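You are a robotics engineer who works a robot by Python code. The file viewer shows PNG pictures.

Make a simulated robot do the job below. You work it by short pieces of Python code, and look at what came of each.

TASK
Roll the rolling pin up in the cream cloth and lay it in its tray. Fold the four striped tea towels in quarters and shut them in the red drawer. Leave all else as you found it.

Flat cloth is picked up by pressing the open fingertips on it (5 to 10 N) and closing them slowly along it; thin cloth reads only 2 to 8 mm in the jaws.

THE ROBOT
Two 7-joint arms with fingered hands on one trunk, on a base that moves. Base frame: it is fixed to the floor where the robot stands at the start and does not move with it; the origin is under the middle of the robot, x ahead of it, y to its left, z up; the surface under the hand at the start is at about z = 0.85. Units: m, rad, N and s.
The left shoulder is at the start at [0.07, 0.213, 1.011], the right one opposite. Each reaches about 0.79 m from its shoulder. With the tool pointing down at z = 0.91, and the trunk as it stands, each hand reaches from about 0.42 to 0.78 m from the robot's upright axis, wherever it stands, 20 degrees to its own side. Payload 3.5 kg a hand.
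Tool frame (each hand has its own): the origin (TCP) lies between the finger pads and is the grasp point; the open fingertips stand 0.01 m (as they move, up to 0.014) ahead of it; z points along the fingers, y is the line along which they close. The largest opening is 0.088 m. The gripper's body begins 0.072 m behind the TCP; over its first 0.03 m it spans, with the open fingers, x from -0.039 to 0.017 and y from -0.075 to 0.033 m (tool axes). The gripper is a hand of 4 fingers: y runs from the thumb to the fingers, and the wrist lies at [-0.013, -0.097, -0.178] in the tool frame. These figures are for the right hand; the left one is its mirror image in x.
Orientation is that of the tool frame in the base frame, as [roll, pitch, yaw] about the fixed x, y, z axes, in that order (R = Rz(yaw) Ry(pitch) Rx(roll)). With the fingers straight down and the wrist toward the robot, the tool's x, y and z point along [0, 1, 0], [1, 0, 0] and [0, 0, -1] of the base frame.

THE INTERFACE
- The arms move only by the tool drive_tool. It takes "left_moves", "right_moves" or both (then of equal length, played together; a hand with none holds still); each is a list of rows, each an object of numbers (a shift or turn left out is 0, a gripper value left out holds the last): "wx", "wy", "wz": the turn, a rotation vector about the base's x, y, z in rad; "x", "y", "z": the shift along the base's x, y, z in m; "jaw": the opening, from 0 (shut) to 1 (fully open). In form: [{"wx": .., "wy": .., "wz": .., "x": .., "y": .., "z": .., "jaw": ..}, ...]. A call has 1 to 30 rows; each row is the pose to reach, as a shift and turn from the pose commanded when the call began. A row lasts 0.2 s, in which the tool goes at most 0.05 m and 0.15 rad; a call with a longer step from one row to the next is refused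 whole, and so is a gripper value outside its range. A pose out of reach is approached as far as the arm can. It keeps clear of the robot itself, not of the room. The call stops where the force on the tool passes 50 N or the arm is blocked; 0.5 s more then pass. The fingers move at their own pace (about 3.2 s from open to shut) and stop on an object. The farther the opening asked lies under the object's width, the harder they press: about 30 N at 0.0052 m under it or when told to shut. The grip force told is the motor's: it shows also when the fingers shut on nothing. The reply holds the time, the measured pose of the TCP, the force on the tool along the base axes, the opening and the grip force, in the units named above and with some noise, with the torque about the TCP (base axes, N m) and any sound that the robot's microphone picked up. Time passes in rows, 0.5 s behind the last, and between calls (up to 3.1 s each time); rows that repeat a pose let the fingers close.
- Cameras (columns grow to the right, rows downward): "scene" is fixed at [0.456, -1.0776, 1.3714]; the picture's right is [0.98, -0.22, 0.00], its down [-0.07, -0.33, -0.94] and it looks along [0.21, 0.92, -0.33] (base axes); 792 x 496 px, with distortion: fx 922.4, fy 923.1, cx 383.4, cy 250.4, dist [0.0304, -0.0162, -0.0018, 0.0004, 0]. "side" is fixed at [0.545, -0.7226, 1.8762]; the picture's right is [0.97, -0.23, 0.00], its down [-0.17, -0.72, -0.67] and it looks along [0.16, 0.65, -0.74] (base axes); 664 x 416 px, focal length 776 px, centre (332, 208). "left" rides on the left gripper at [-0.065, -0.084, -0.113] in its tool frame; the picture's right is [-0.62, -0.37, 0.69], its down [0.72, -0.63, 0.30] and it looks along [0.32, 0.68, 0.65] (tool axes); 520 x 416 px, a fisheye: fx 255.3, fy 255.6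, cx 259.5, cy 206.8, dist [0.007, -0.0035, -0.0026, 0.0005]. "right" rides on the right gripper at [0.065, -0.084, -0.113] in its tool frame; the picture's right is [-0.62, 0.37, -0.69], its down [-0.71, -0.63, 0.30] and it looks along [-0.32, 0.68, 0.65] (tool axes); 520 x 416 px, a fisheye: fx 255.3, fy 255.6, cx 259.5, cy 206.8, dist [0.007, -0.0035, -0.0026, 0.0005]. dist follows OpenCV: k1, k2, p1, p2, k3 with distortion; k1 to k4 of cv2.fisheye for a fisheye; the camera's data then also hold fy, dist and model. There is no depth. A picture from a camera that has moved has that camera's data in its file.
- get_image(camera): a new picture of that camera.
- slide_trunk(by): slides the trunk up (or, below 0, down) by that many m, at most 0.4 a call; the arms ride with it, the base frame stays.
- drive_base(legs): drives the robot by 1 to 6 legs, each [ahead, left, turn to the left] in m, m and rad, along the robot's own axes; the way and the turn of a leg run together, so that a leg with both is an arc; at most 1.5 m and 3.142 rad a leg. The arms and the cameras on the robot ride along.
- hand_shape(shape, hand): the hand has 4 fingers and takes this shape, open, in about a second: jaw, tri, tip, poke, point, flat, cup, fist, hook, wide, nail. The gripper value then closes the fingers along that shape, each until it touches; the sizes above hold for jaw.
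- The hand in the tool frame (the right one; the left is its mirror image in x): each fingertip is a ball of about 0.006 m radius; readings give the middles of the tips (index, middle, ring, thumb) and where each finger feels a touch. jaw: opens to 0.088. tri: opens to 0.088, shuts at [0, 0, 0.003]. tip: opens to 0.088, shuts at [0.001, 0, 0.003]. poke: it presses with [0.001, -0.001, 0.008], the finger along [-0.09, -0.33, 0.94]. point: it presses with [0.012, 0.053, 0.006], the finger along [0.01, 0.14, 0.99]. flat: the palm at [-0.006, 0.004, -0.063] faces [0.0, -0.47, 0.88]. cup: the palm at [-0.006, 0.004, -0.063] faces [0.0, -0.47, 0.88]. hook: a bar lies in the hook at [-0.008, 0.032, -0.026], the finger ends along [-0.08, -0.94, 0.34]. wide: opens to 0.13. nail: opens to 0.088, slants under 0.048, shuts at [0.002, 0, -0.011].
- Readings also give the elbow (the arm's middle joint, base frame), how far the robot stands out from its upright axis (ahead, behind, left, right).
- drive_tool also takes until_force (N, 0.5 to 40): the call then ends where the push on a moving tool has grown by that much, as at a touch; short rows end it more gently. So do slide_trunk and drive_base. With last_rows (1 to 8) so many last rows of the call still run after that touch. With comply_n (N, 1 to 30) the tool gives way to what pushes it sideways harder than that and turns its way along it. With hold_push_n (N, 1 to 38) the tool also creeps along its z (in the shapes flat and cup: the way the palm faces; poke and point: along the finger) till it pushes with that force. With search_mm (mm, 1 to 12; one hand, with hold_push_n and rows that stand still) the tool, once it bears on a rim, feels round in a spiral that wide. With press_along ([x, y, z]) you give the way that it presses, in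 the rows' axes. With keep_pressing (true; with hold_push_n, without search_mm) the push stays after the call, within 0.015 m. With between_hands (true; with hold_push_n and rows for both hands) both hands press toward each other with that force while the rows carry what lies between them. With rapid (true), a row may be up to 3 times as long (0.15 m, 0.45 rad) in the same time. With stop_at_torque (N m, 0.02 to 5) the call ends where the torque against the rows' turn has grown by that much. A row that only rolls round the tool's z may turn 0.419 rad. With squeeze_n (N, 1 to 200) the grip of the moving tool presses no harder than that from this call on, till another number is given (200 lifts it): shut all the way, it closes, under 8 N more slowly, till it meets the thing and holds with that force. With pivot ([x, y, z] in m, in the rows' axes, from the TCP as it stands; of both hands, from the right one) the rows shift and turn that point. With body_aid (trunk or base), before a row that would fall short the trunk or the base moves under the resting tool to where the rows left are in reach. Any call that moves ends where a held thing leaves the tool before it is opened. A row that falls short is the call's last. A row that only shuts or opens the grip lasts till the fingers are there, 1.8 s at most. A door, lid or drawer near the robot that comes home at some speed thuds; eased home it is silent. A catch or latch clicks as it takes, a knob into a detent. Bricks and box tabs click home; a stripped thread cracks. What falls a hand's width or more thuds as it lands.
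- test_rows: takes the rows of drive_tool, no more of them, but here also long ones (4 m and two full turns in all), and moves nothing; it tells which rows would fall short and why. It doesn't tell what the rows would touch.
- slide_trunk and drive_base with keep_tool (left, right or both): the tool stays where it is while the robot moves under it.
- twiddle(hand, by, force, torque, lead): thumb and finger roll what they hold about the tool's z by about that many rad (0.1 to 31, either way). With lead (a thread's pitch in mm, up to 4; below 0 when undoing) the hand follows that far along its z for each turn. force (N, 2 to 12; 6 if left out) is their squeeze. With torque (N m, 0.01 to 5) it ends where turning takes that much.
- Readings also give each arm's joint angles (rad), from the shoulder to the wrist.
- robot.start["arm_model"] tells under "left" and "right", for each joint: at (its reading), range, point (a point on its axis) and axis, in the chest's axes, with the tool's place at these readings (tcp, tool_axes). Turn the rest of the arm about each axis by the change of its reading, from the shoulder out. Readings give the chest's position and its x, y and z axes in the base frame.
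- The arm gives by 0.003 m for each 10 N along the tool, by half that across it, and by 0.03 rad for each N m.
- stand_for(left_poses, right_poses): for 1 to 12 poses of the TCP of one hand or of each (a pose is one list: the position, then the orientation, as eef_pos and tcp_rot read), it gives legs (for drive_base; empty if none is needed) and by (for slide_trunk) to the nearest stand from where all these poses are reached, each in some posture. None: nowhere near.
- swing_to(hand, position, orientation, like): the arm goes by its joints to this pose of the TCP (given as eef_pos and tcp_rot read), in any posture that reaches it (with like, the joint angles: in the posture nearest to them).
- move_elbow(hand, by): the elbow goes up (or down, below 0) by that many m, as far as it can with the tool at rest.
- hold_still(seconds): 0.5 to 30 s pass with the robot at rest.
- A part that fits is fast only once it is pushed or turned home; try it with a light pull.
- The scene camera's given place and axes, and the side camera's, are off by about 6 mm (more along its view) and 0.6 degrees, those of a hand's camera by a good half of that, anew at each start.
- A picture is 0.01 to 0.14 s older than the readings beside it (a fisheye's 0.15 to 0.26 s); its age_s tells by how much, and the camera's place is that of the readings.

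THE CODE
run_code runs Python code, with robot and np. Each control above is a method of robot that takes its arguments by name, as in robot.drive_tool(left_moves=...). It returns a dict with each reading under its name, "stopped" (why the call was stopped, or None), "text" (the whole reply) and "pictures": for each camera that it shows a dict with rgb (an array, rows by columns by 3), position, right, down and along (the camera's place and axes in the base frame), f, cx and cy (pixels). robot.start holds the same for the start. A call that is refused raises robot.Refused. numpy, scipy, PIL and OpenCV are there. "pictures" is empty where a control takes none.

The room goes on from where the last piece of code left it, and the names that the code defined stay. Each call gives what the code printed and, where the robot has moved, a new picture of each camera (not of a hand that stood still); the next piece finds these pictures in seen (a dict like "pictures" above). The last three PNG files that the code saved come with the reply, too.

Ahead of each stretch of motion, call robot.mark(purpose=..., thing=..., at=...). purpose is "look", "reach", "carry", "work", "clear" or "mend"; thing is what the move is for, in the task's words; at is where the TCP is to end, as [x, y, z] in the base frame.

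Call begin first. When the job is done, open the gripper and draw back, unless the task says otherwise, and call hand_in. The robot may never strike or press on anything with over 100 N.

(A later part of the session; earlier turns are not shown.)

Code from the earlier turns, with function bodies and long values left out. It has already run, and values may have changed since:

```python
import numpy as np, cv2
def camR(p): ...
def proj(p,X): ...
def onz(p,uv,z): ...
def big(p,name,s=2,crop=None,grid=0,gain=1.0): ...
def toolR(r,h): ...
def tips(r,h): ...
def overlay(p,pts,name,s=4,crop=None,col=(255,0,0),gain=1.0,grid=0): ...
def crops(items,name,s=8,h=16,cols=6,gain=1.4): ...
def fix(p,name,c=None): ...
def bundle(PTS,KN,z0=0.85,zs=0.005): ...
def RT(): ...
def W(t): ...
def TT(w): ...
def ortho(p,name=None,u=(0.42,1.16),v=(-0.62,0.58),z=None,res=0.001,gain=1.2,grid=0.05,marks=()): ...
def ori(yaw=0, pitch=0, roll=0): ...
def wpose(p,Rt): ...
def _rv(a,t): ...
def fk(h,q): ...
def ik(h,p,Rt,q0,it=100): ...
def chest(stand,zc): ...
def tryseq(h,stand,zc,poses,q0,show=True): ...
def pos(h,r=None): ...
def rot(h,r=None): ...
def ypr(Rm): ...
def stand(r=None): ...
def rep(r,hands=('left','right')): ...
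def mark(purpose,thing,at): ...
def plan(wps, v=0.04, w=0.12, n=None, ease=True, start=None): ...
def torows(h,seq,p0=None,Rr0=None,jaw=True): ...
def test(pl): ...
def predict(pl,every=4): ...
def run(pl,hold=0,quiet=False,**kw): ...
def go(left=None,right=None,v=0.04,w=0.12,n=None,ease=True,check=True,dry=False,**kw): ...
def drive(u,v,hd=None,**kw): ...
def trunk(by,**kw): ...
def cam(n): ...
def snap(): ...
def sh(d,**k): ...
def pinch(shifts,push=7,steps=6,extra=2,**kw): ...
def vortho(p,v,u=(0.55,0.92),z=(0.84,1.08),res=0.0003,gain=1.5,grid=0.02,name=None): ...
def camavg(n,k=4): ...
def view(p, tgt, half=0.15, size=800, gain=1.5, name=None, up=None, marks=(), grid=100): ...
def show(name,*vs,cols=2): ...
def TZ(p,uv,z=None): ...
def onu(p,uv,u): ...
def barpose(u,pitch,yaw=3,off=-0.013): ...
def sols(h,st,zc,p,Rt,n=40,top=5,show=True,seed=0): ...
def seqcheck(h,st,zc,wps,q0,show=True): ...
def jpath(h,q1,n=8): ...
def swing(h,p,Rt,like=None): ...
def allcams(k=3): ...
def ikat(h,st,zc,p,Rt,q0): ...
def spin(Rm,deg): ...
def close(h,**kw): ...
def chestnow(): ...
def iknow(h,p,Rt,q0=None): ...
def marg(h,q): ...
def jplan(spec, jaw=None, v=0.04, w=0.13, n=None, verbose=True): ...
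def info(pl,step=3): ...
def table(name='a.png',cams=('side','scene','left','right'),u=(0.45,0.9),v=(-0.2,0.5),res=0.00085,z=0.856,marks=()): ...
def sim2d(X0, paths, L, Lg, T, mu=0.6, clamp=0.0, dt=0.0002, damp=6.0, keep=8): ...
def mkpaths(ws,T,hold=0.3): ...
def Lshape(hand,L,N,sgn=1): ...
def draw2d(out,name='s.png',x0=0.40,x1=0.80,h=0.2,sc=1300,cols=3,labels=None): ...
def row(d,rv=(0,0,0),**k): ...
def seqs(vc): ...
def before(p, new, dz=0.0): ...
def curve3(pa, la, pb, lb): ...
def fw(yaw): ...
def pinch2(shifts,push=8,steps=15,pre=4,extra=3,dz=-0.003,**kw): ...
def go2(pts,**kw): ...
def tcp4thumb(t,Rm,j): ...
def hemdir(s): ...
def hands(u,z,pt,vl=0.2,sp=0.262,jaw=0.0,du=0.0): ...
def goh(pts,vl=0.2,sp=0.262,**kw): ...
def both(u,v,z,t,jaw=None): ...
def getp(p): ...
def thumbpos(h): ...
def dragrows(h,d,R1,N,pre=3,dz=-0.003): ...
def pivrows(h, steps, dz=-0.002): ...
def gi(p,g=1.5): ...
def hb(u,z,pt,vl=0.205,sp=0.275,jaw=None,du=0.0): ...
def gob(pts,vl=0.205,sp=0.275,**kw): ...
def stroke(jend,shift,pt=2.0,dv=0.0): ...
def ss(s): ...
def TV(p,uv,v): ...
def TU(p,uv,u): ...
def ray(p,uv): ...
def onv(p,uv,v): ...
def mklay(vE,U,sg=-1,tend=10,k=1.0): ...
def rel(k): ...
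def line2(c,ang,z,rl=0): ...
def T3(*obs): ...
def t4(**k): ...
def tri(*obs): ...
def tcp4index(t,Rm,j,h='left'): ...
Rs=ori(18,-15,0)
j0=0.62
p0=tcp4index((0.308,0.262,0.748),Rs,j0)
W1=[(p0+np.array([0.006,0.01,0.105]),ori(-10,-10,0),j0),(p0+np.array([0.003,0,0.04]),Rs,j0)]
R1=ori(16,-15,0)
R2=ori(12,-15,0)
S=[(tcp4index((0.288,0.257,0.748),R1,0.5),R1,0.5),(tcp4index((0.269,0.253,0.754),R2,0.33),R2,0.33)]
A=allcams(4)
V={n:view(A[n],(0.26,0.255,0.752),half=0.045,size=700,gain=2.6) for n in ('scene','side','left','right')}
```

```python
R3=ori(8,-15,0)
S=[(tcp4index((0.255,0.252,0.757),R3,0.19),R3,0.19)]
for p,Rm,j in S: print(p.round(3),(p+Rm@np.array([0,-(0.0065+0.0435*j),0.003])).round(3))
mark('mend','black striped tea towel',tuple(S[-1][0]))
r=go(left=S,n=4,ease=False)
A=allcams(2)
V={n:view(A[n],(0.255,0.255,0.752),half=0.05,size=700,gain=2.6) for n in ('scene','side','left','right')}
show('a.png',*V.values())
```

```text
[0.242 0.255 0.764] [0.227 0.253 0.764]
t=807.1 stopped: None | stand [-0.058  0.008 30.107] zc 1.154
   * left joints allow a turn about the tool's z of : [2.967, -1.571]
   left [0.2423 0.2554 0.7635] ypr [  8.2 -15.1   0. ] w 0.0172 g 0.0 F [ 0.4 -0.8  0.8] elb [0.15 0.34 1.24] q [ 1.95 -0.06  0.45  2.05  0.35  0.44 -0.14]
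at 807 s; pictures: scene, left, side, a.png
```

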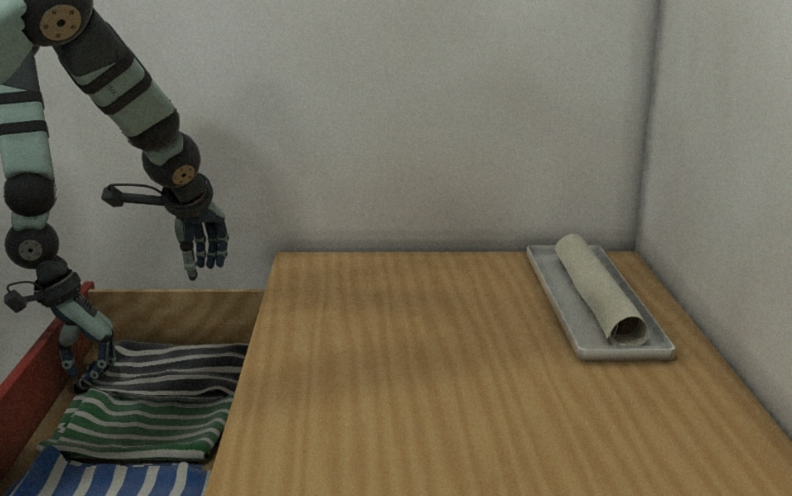

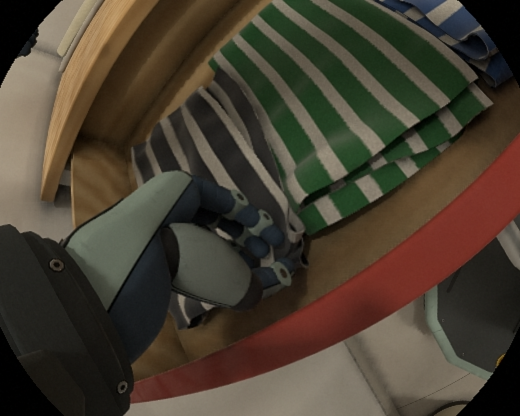

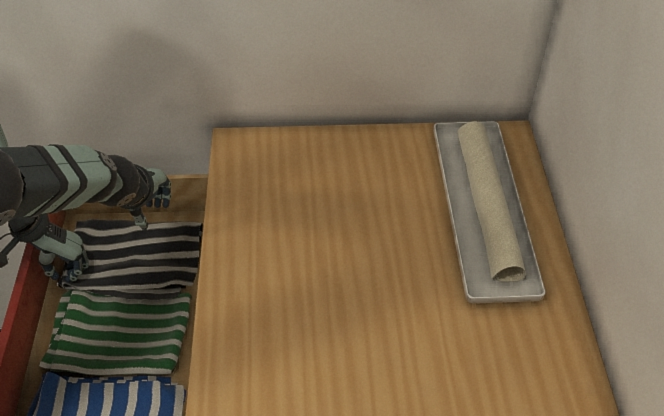

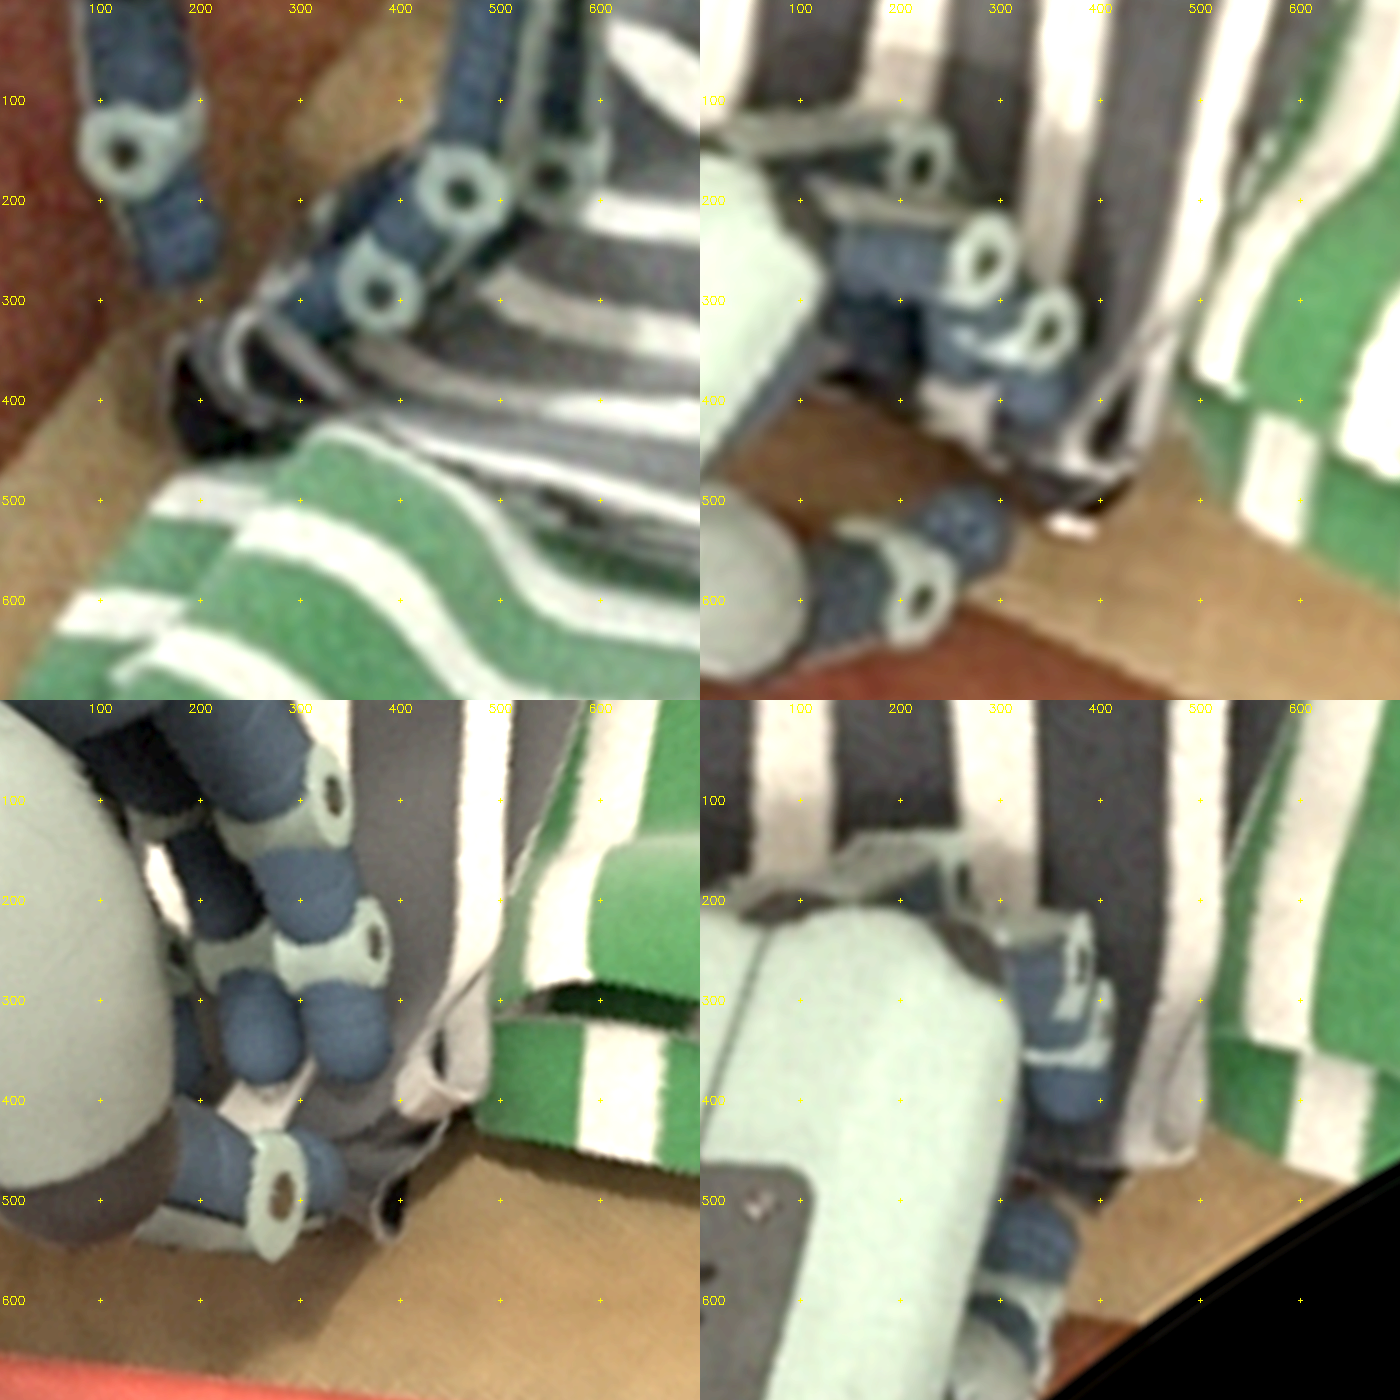

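```python
mark('clear','black striped tea towel',(0.262,0.245,0.86))
r=go(left=[((0.244,0.255,0.79),R3,0.19),((0.262,0.245,0.86),ori(8,-10,0),0.3)],v=0.025)
A=allcams(4)
V={n:view(A[n],(0.43,0.25,0.745),half=0.07,size=700,gain=2.6) for n in ('scene','side','left','right')}
show('a.png',*V.values())
table('b.png',u=(0.18,0.52),v=(0.1,0.44),res=0.0005,z=0.742)
```

```text
t=808.5 stopped: None | stand [-0.058  0.008 30.107] zc 1.154
   * left joints allow a turn about the tool's z of : [2.618, -0.524]
   left [0.2618 0.2444 0.8606] ypr [ 7.9 -9.7  0.2] w 0.0274 g 0.0 F [ 0.5 -0.8  0.3] elb [0.12 0.33 1.32] q [ 2.26 -0.04  0.58  2.22  0.41  0.36 -0.02]
at 809 s; pictures: scene, left, side, a.png, b.png
```

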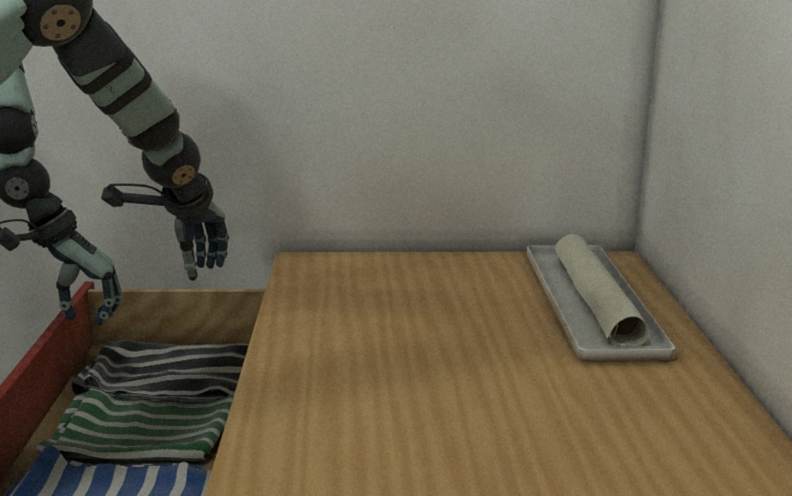

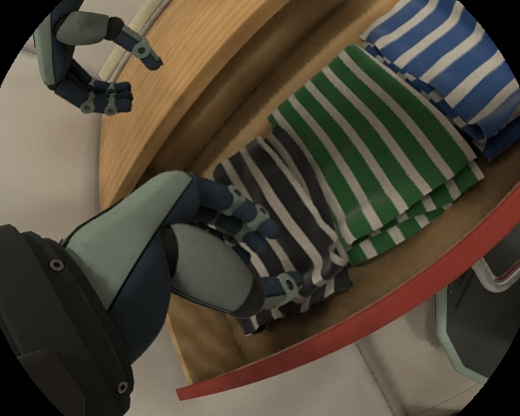

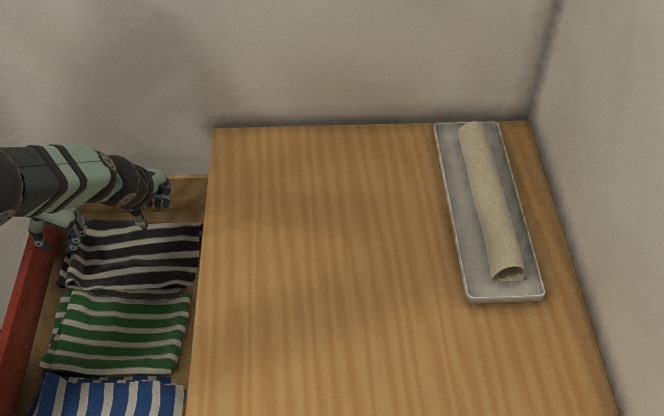

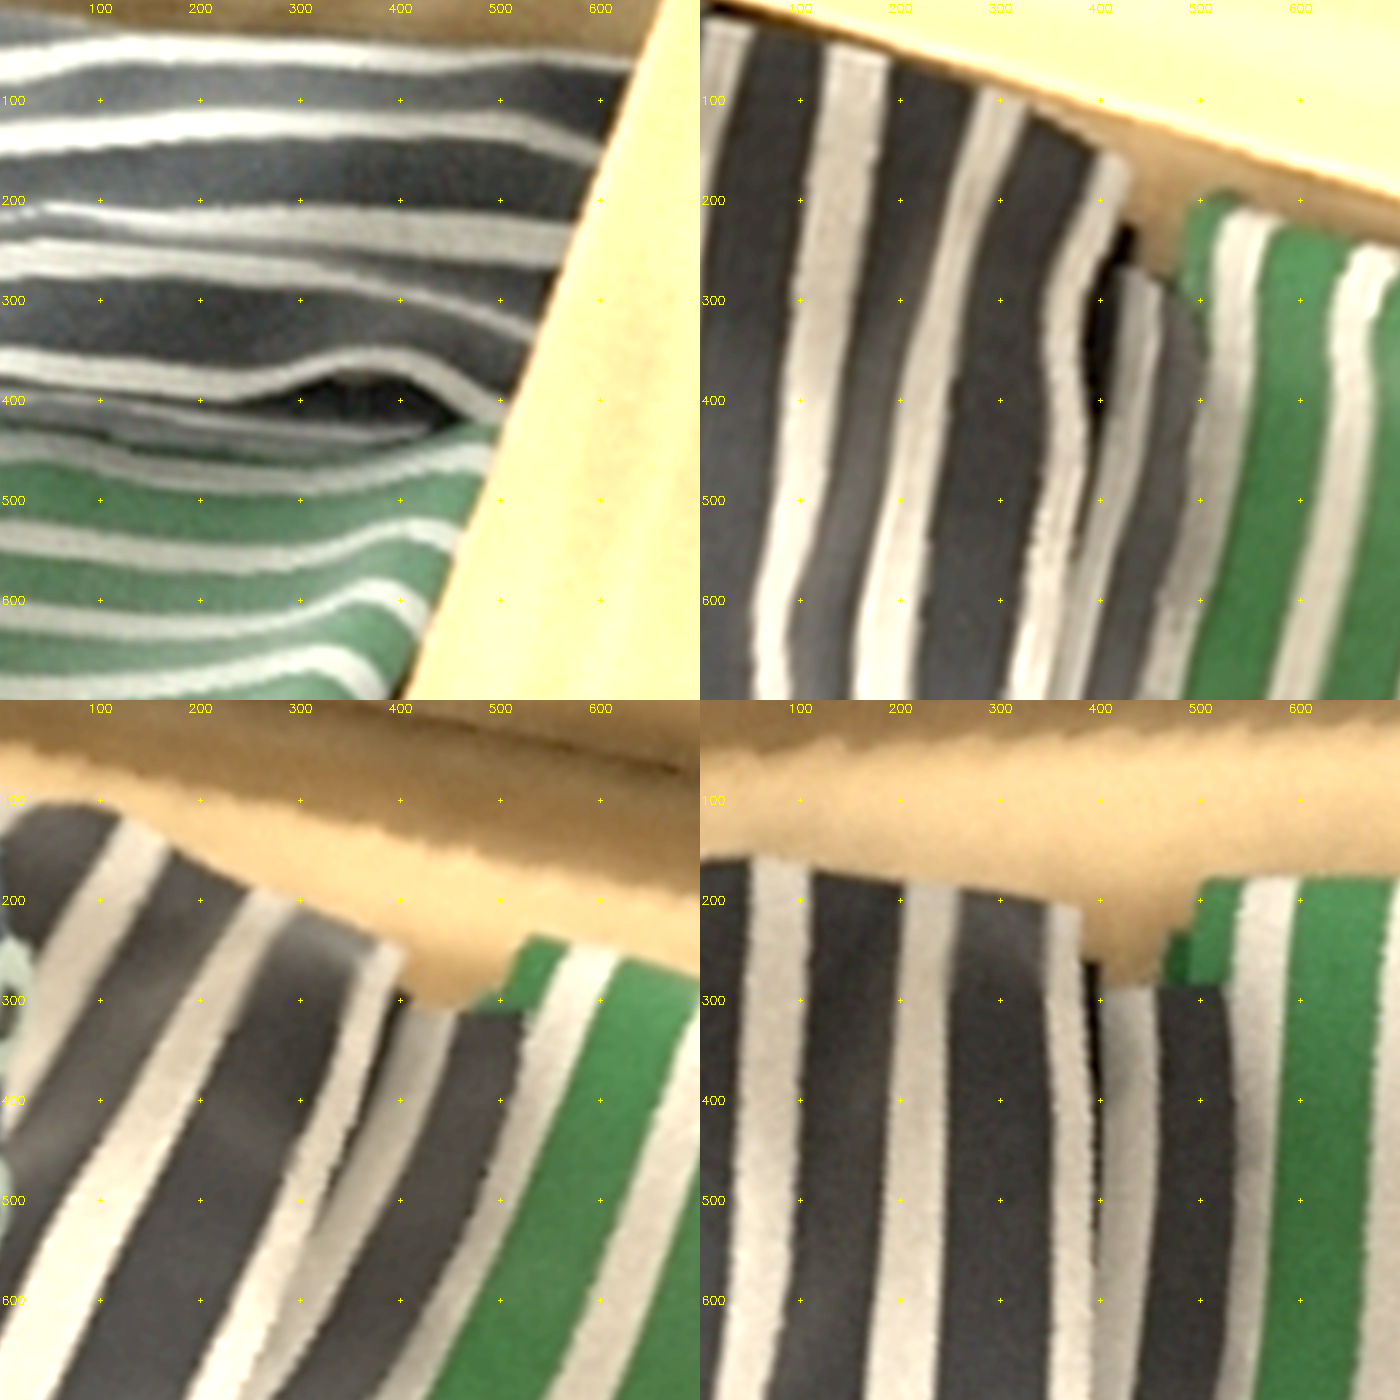

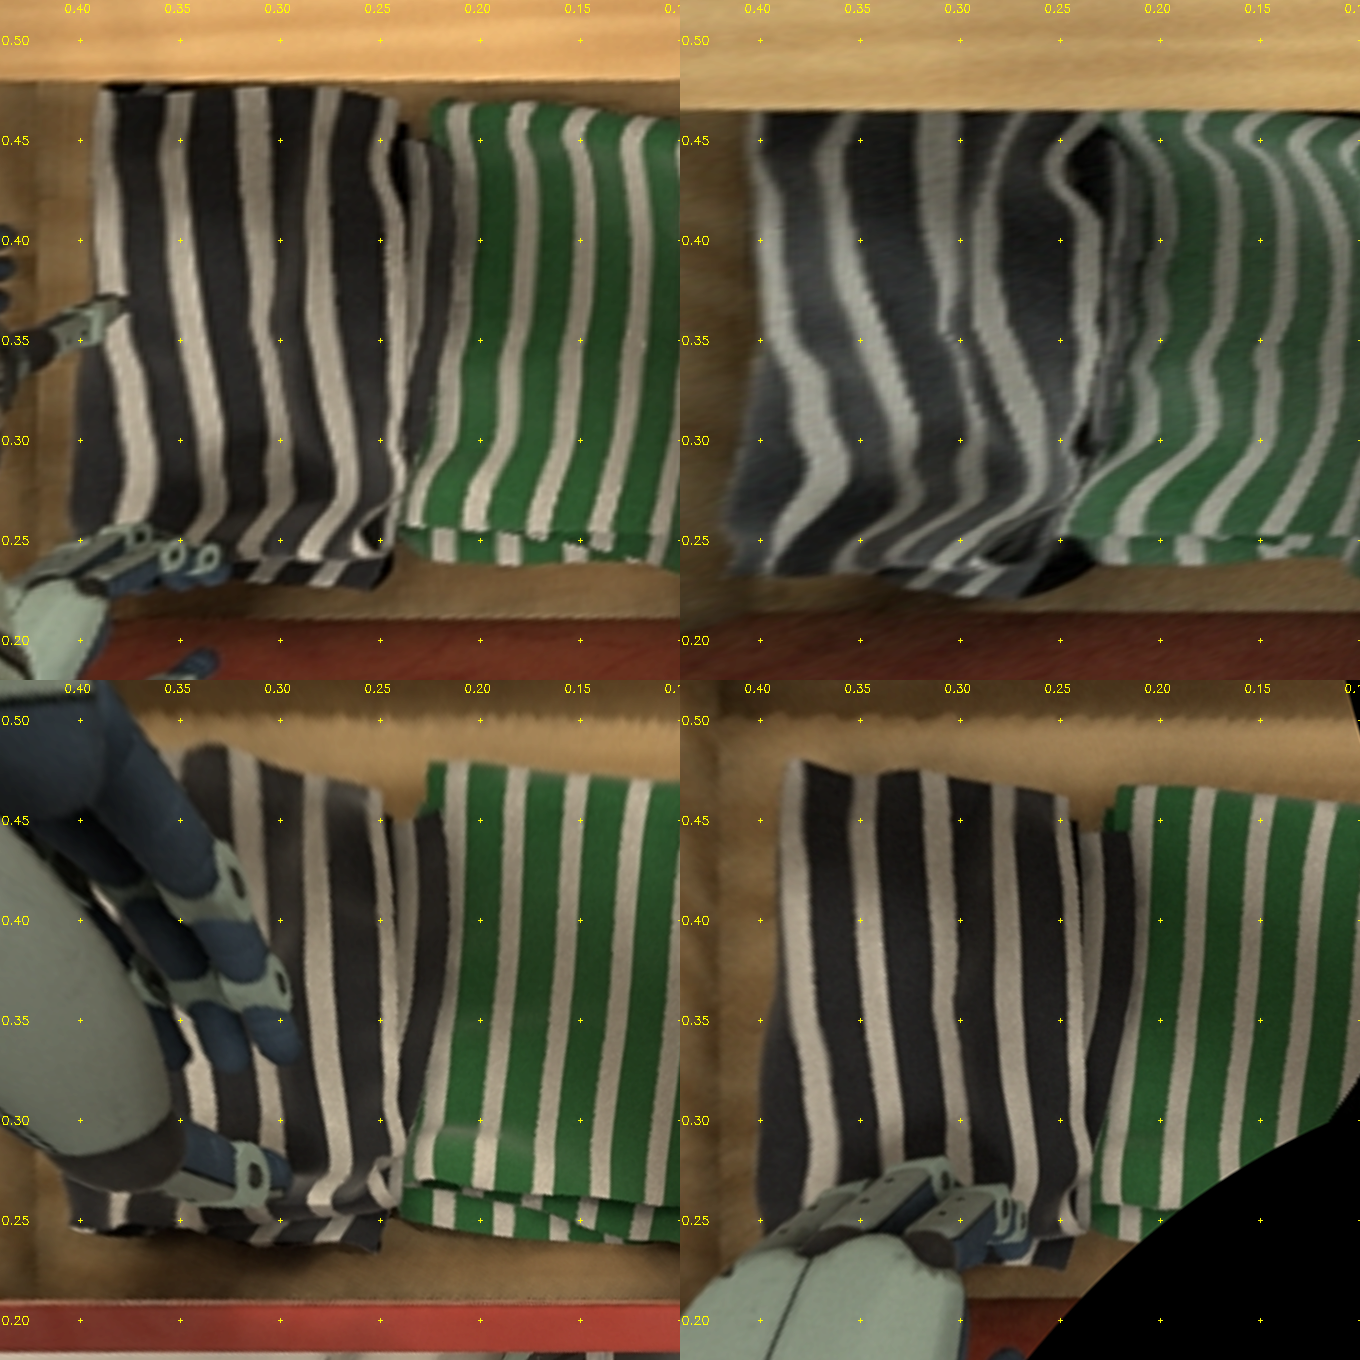

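```python
print('L1',t4(side=(430,168),left=(405,250),right=(381,205)))
print('L4?',t4(side=(437,232),left=(412,292),right=(400,260)))
print('L3',t4(side=(502,325),left=(527,312),right=(523,283)))
print('arch',t4(scene=(368,372),side=(385,300),right=(384,320)))
V={n:view(A[n],(0.27,0.07,0.745),half=0.09,size=700,gain=2.2) for n in ('scene','side','left')}
show('a.png',*V.values(),view(A['left'],(0.3,-0.1,0.745),half=0.2,size=700,gain=2.2))
```

```text
L1 (array([0.4674, 0.2485, 0.7355]), [2.2, 3.8, 2.6])
L4? (array([0.4553, 0.2434, 0.7357]), [2.1, 3.5, 2.8])
L3 (array([0.4447, 0.2156, 0.7482]), [3.0, 4.0, 2.0])
arch (array([0.4377, 0.2444, 0.7429]), [2.9, 3.7, 1.0])
at 809 s; pictures: a.png
```

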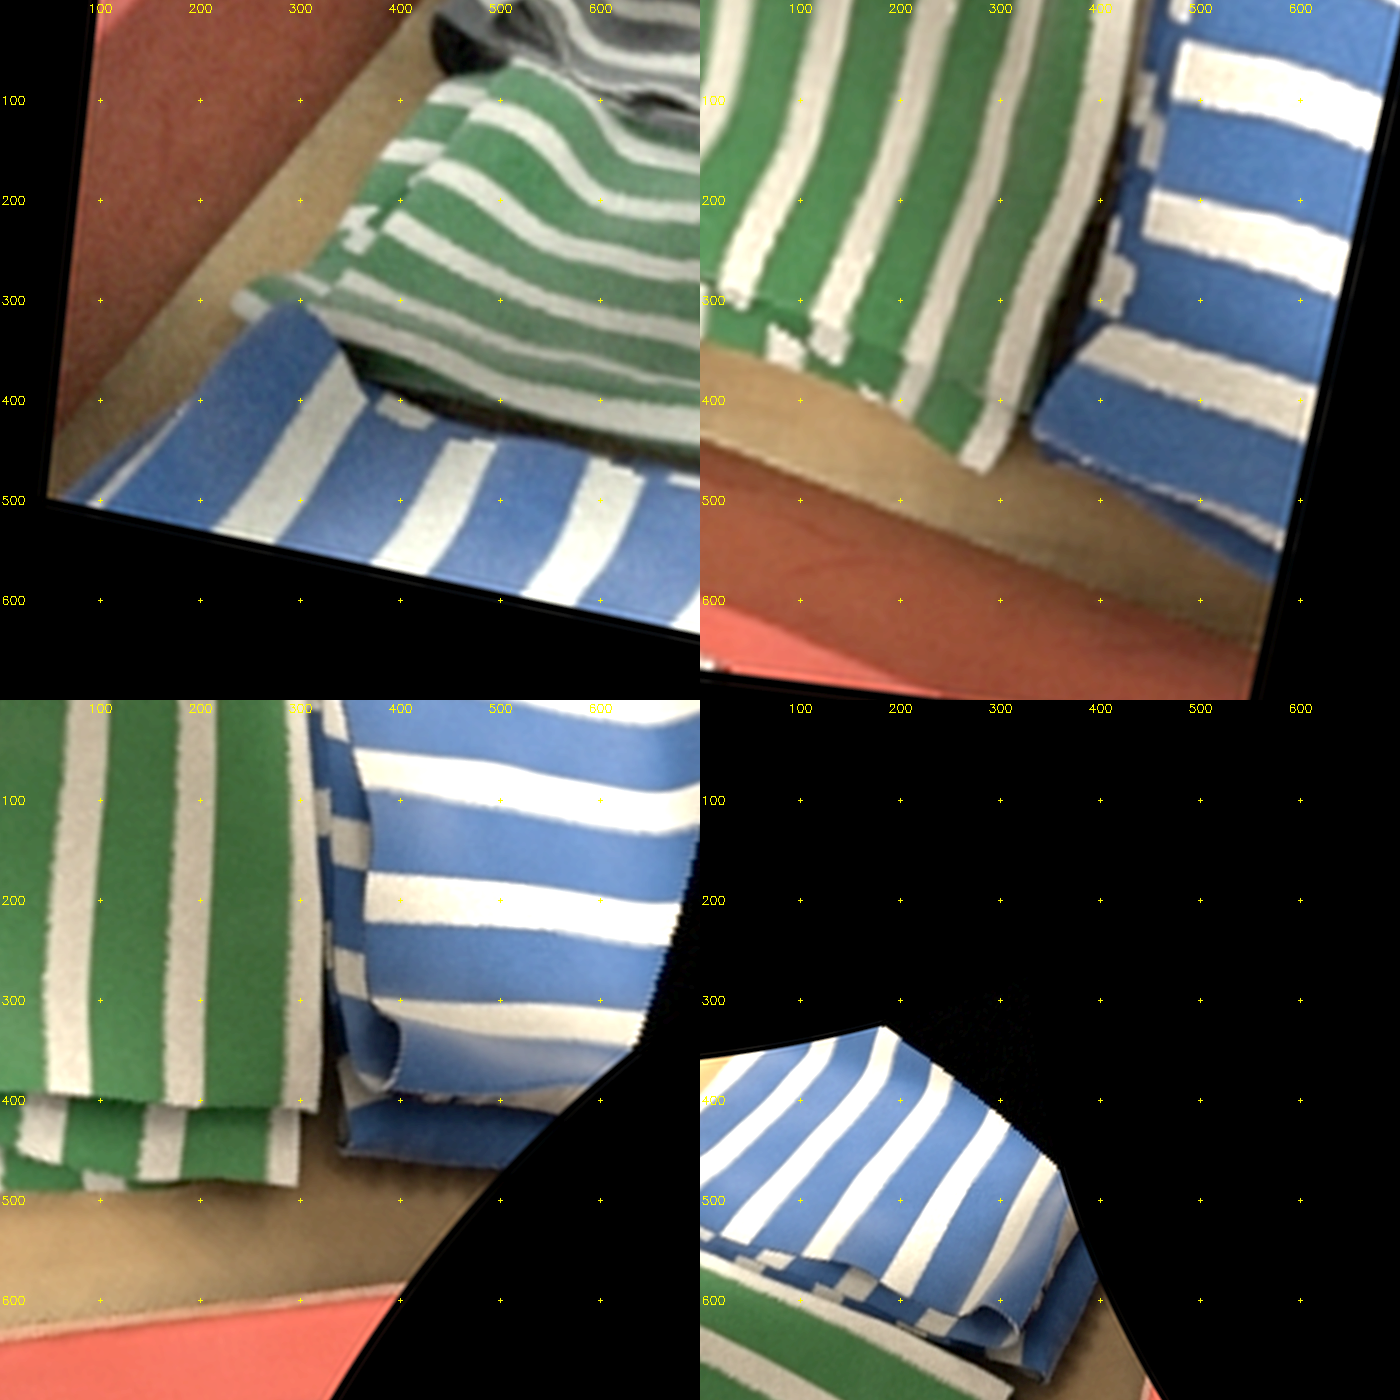

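```python
A=allcams(10)
def gam(v,g=0.55):
    v=dict(v); v['rgb']=(255*(np.clip(v['rgb'].astype(float)/255,0,1)**g)).astype(np.uint8); return v
V={n:view(A[n],(0.435,0.245,0.74),half=0.045,size=700,gain=2.0) for n in ('scene','side','left','right')}
show('a.png',*[gam(v) for v in V.values()])
V2={n:view(A[n],(0.35,0.245,0.74),half=0.13,size=700,gain=2.0) for n in ('scene','side','left','right')}
show('b.png',*[gam(v,0.7) for v in V2.values()])
```

```text
at 809 s; pictures: a.png, b.png
```

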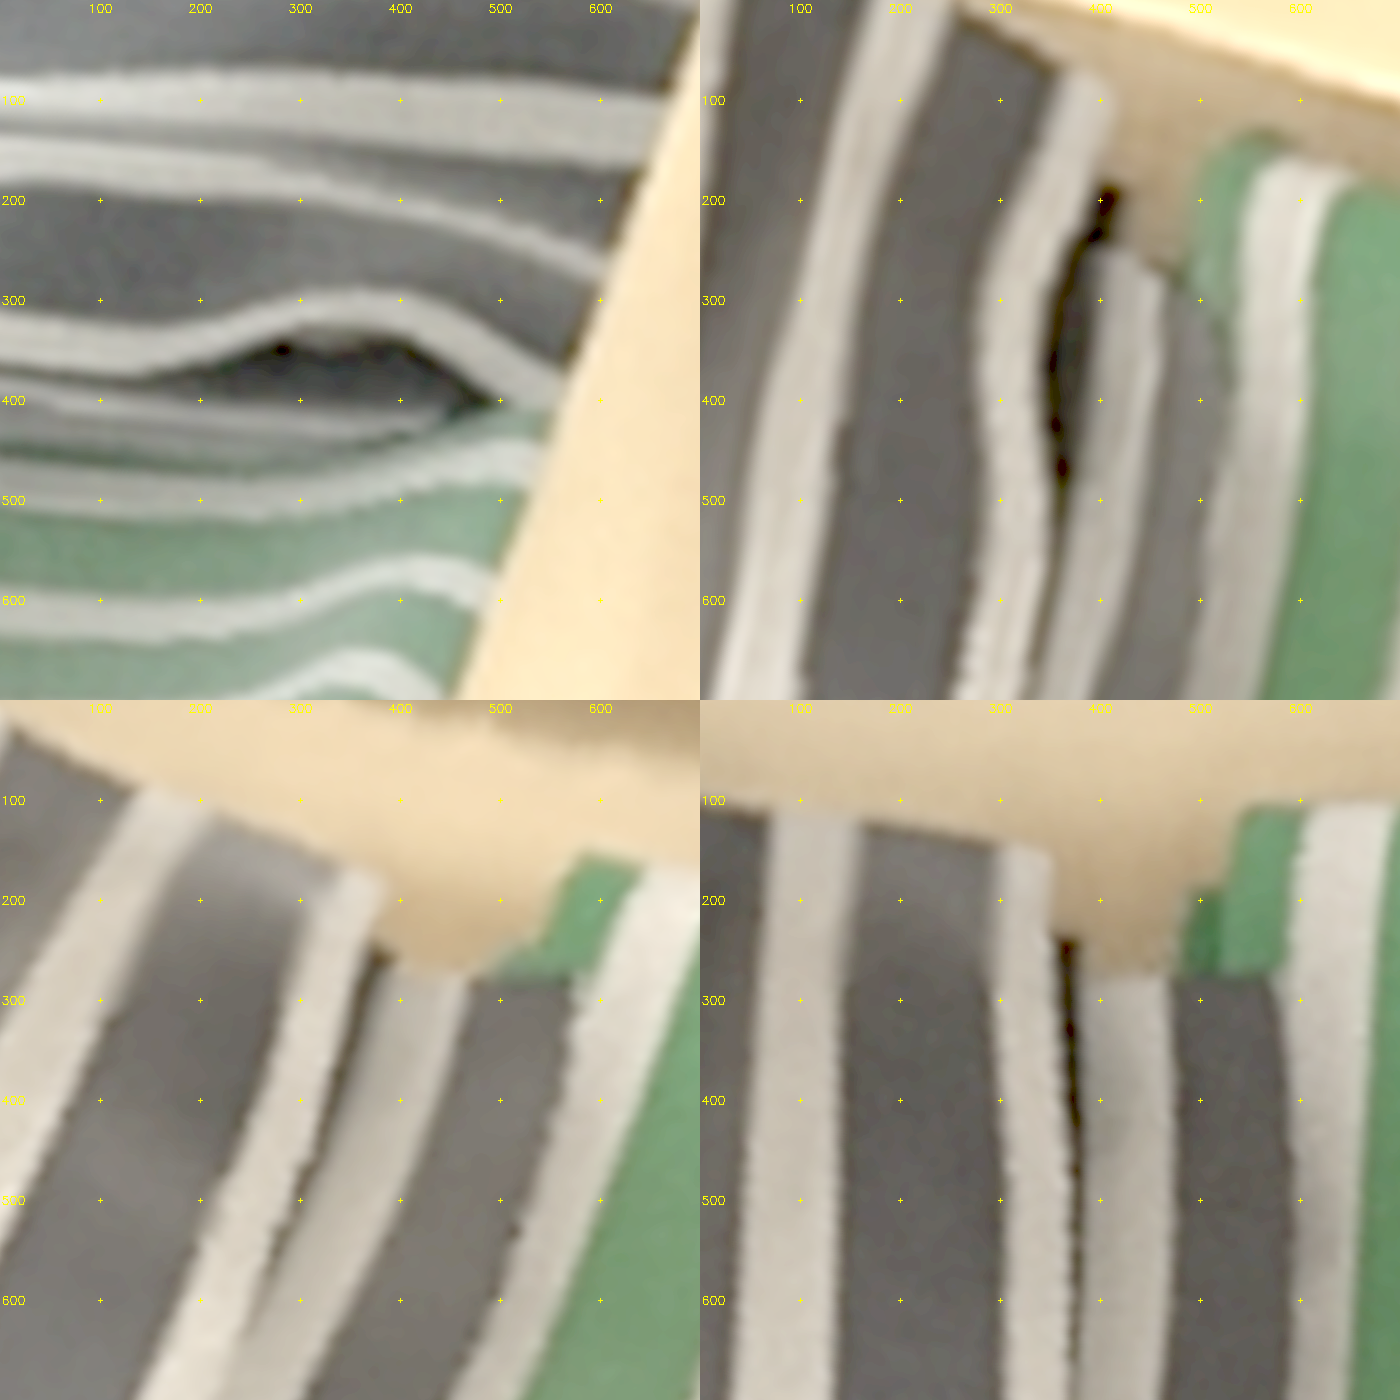

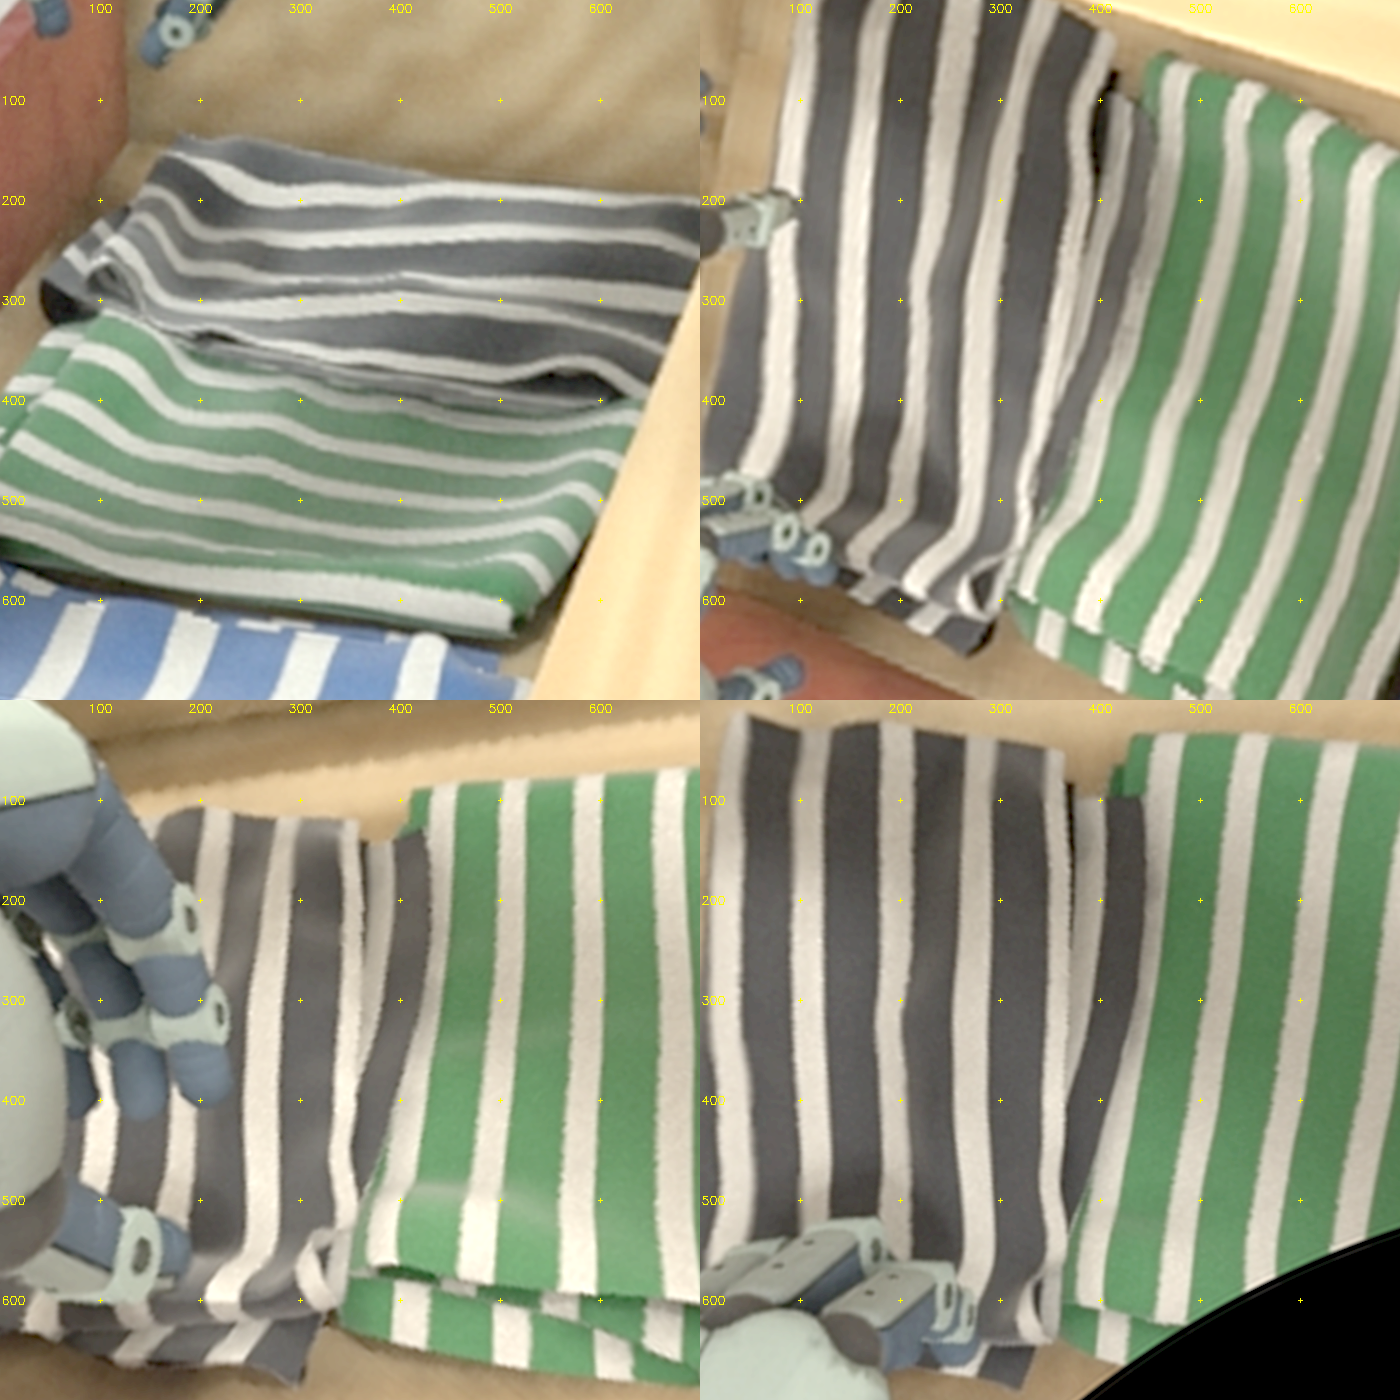

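```python
import linecache
ks=[k for k in linecache.cache if str(k).startswith('code')]
import re
Rp=ori(0,-5,0); jp=0.39
Lw=[((0.30,0.25,0.855),ori(6,-8,0),0.35),((0.415,0.256,0.81),Rp,jp),((0.441,0.257,0.762),Rp,jp)]
Rw=[((0.39,0.11,0.93),ori(58,0,0),0.35),((0.34,0.01,0.92),ori(35,0,0),0.35),((0.335,0.0,0.92),ori(33,0,0),0.35)]
_=go(left=Lw,right=Rw,dry=True)
# drawer: candidates for the stand
for st in [(-0.16,0.12,11.6),(-0.2,0.06,20),(-0.19,0.0,30),(-0.22,0.1,11.6)]:
    for zc in (1.15,1.2):
        seqcheck('right',st,zc,[((0.21,0.04,0.9),ori(10,5)),barpose(0.152,22),barpose(0.29,30),barpose(0.41,45),barpose(0.489,46),((0.43,0.05,0.83),ori(6,45))],[2.2,0.3,0.6,2.0,0.1,0.3,-0.1])
```

```text
10 rows ['right hand would fall short: row 6, 7, 8, 9, 10 (row 6: joint 4 at its end (1 is at the shoulder); short by 0.005 m and 0.017 rad; the last pose is in reach with the trunk moved by -0.25 m; with body_aid the robot looks for a place from which the rows are in reach)']
  predict left max err 0.0002 elbow max v 0.332 end [0.18 0.31 1.18] q [ 1.75 -0.21  0.45  1.26  0.22  0.06 -0.41]
  predict right max err 0.0616 elbow max v -0.070 end [ 0.38 -0.26  1.17] q [ 1.64  1.04  1.54  2.47  1.43  0.49 -0.23]
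   right (-0.16, 0.12, 11.6) 1.15 err 0.0959 margin 0.04 (j2) elbow max v 0.09 end q [ 1.57 -0.36 -0.03  1.68  1.43  1.12  1.52] [0.2  0.08 1.12]
   right (-0.16, 0.12, 11.6) 1.2 err 0.0856 margin 0.04 (j2) elbow max v 0.09 end q [ 1.39 -0.34 -0.06  1.48  1.42  1.13  1.47] [0.19 0.07 1.12]
   right (-0.2, 0.06, 20) 1.15 err 0.0753 margin 0.04 (j2) elbow max v 0.09 end q [ 1.58 -0.32 -0.05  1.6   1.29  0.99  1.39] [0.17 0.07 1.13]
   right (-0.2, 0.06, 20) 1.2 err 0.0679 margin 0.04 (j2) elbow max v 0.09 end q [ 1.41 -0.3  -0.08  1.41  1.25  0.99  1.32] [0.16 0.06 1.13]
   right (-0.19, 0.0, 30) 1.15 err 0.0807 margin 0.04 (j2) elbow max v 0.09 end q [ 1.55 -0.34 -0.08  1.66  1.4   0.83  1.58] [0.17 0.07 1.12]
   right (-0.19, 0.0, 30) 1.2 err 0.0750 margin 0.04 (j2) elbow max v 0.09 end q [ 1.38 -0.31 -0.11  1.46  1.38  0.83  1.51] [0.17 0.06 1.12]
   right (-0.22, 0.1, 11.6) 1.15 err 0.0571 margin 0.04 (j2) elbow max v 0.07 end q [ 1.63 -0.35 -0.09  1.51  0.96  1.05  1.07] [0.14 0.06 1.14]
   right (-0.22, 0.1, 11.6) 1.2 err 0.0465 margin 0.04 (j2) elbow max v 0.07 end q [ 1.44 -0.36 -0.17  1.31  0.95  1.01  1.07] [0.13 0.06 1.14]
at 809 s; pictures: scene, side
```

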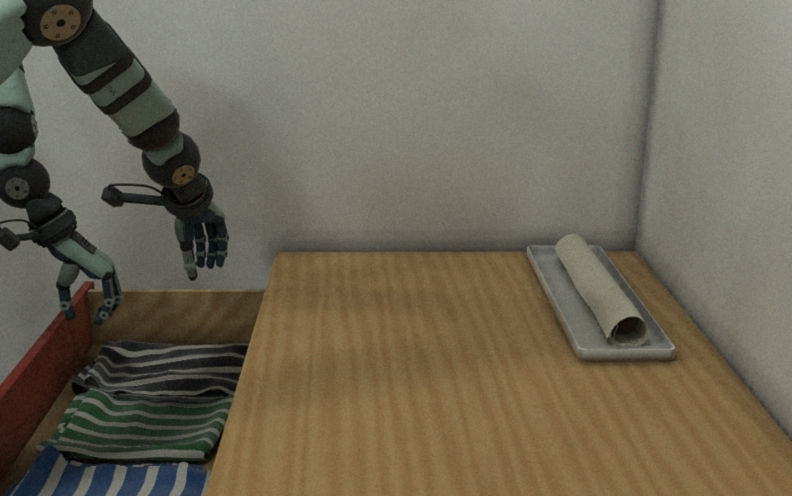

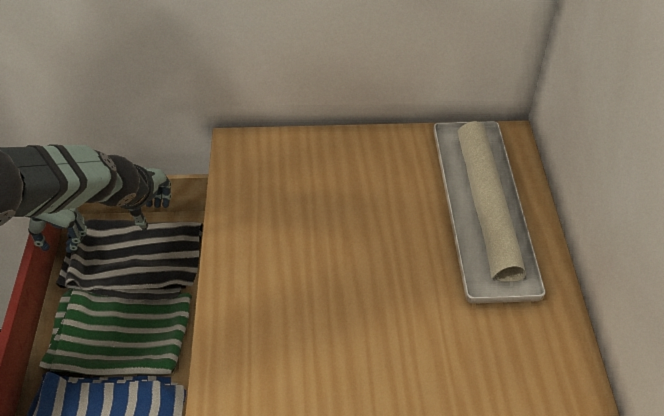

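```python
for e,yw in (((0.36,0.04,0.875),50),((0.37,0.05,0.88),52)):
    Rw=[((0.395,0.13,0.915),ori(64,0,0),0.35),(np.array(e)+[0.004,0.01,0.004],ori(yw+1,0,0),0.35),(e,ori(yw,0,0),0.35)]
    _=go(left=Lw,right=Rw,dry=True)
```

```text
9 rows ['every row is in reach']
  predict left max err 0.0002 elbow max v 0.332 end [0.18 0.31 1.18] q [ 1.75 -0.21  0.45  1.26  0.22  0.06 -0.41]
  predict right max err 0.0057 elbow max v -0.070 end [ 0.37 -0.26  1.21] q [ 2.03  1.01  0.78  2.47  0.71  0.65 -0.76]
9 rows ['every row is in reach']
  predict left max err 0.0002 elbow max v 0.332 end [0.18 0.31 1.18] q [ 1.75 -0.21  0.45  1.26  0.22  0.06 -0.41]
  predict right max err 0.0002 elbow max v -0.071 end [ 0.36 -0.17  1.31] q [ 2.37  0.57  0.2   2.45  0.13  0.6  -0.74]
at 809 s; pictures: scene, side
```

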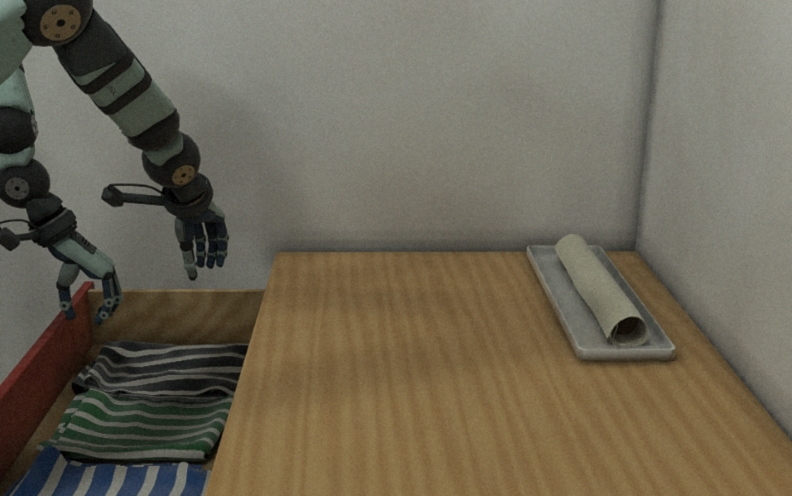

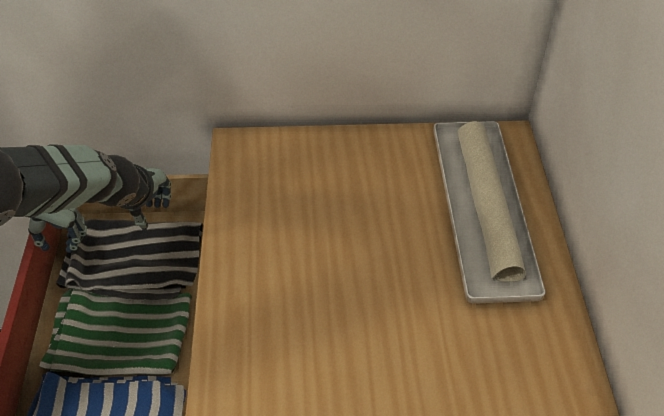

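```python
Rw=[((0.40,0.13,0.915),ori(64,0,0),0.35),((0.382,0.062,0.885),ori(55,0,0),0.35),((0.38,0.055,0.882),ori(54,0,0),0.35)]
mark('mend','black striped tea towel',(0.441,0.257,0.762))
r=go(left=Lw,right=Rw,v=[0.035,0.03,0.016])
A=allcams(4)
tp=TT(np.array(r['left_fingertips'])) if not isinstance(r['left_fingertips'],dict) else r['left_fingertips']
print(r['left_fingertips'])
mk=[(0.4674,0.2485,0.7355),(0.4553,0.2434,0.7357),(0.4447,0.2156,0.7482),(0.463,0.252,0.736),(0.418,0.257,0.739)]
V={n:view(A[n],(0.438,0.255,0.748),half=0.06,size=700,gain=2.4,marks=mk) for n in ('scene','side','left','right')}
show('a.png',*V.values())
```

```text
t=812.3 stopped: None | stand [-0.058  0.008 30.107] zc 1.154
   * left joints allow a turn about the tool's z of : [1.047, -0.873]
   * right joints allow a turn about the tool's z of : [0.175, -2.967]
   left [0.4417 0.2568 0.7611] ypr [ 0.1 -5.2 -0. ] w 0.0343 g 0.0 F [ 0.5 -0.5  0.5] elb [0.18 0.31 1.18] q [ 1.75 -0.21  0.44  1.27  0.21  0.06 -0.39]
   right [0.3799 0.0557 0.8817] ypr [54.1  0.   0. ] w 0.0317 g 0.1 F [-1.   0.3 -0.5] elb [ 0.36 -0.17  1.32] q [ 2.38  0.56  0.19  2.42  0.1   0.55 -0.78]
[[-0.0049, 0.0229, 0.0029], [0.0088, 0.0225, 0.003], [0.0236, 0.0237, 0.0006], [-0.0003, -0.0228, 0.0019]]
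at 812 s; pictures: scene, right, left, side, a.png
```

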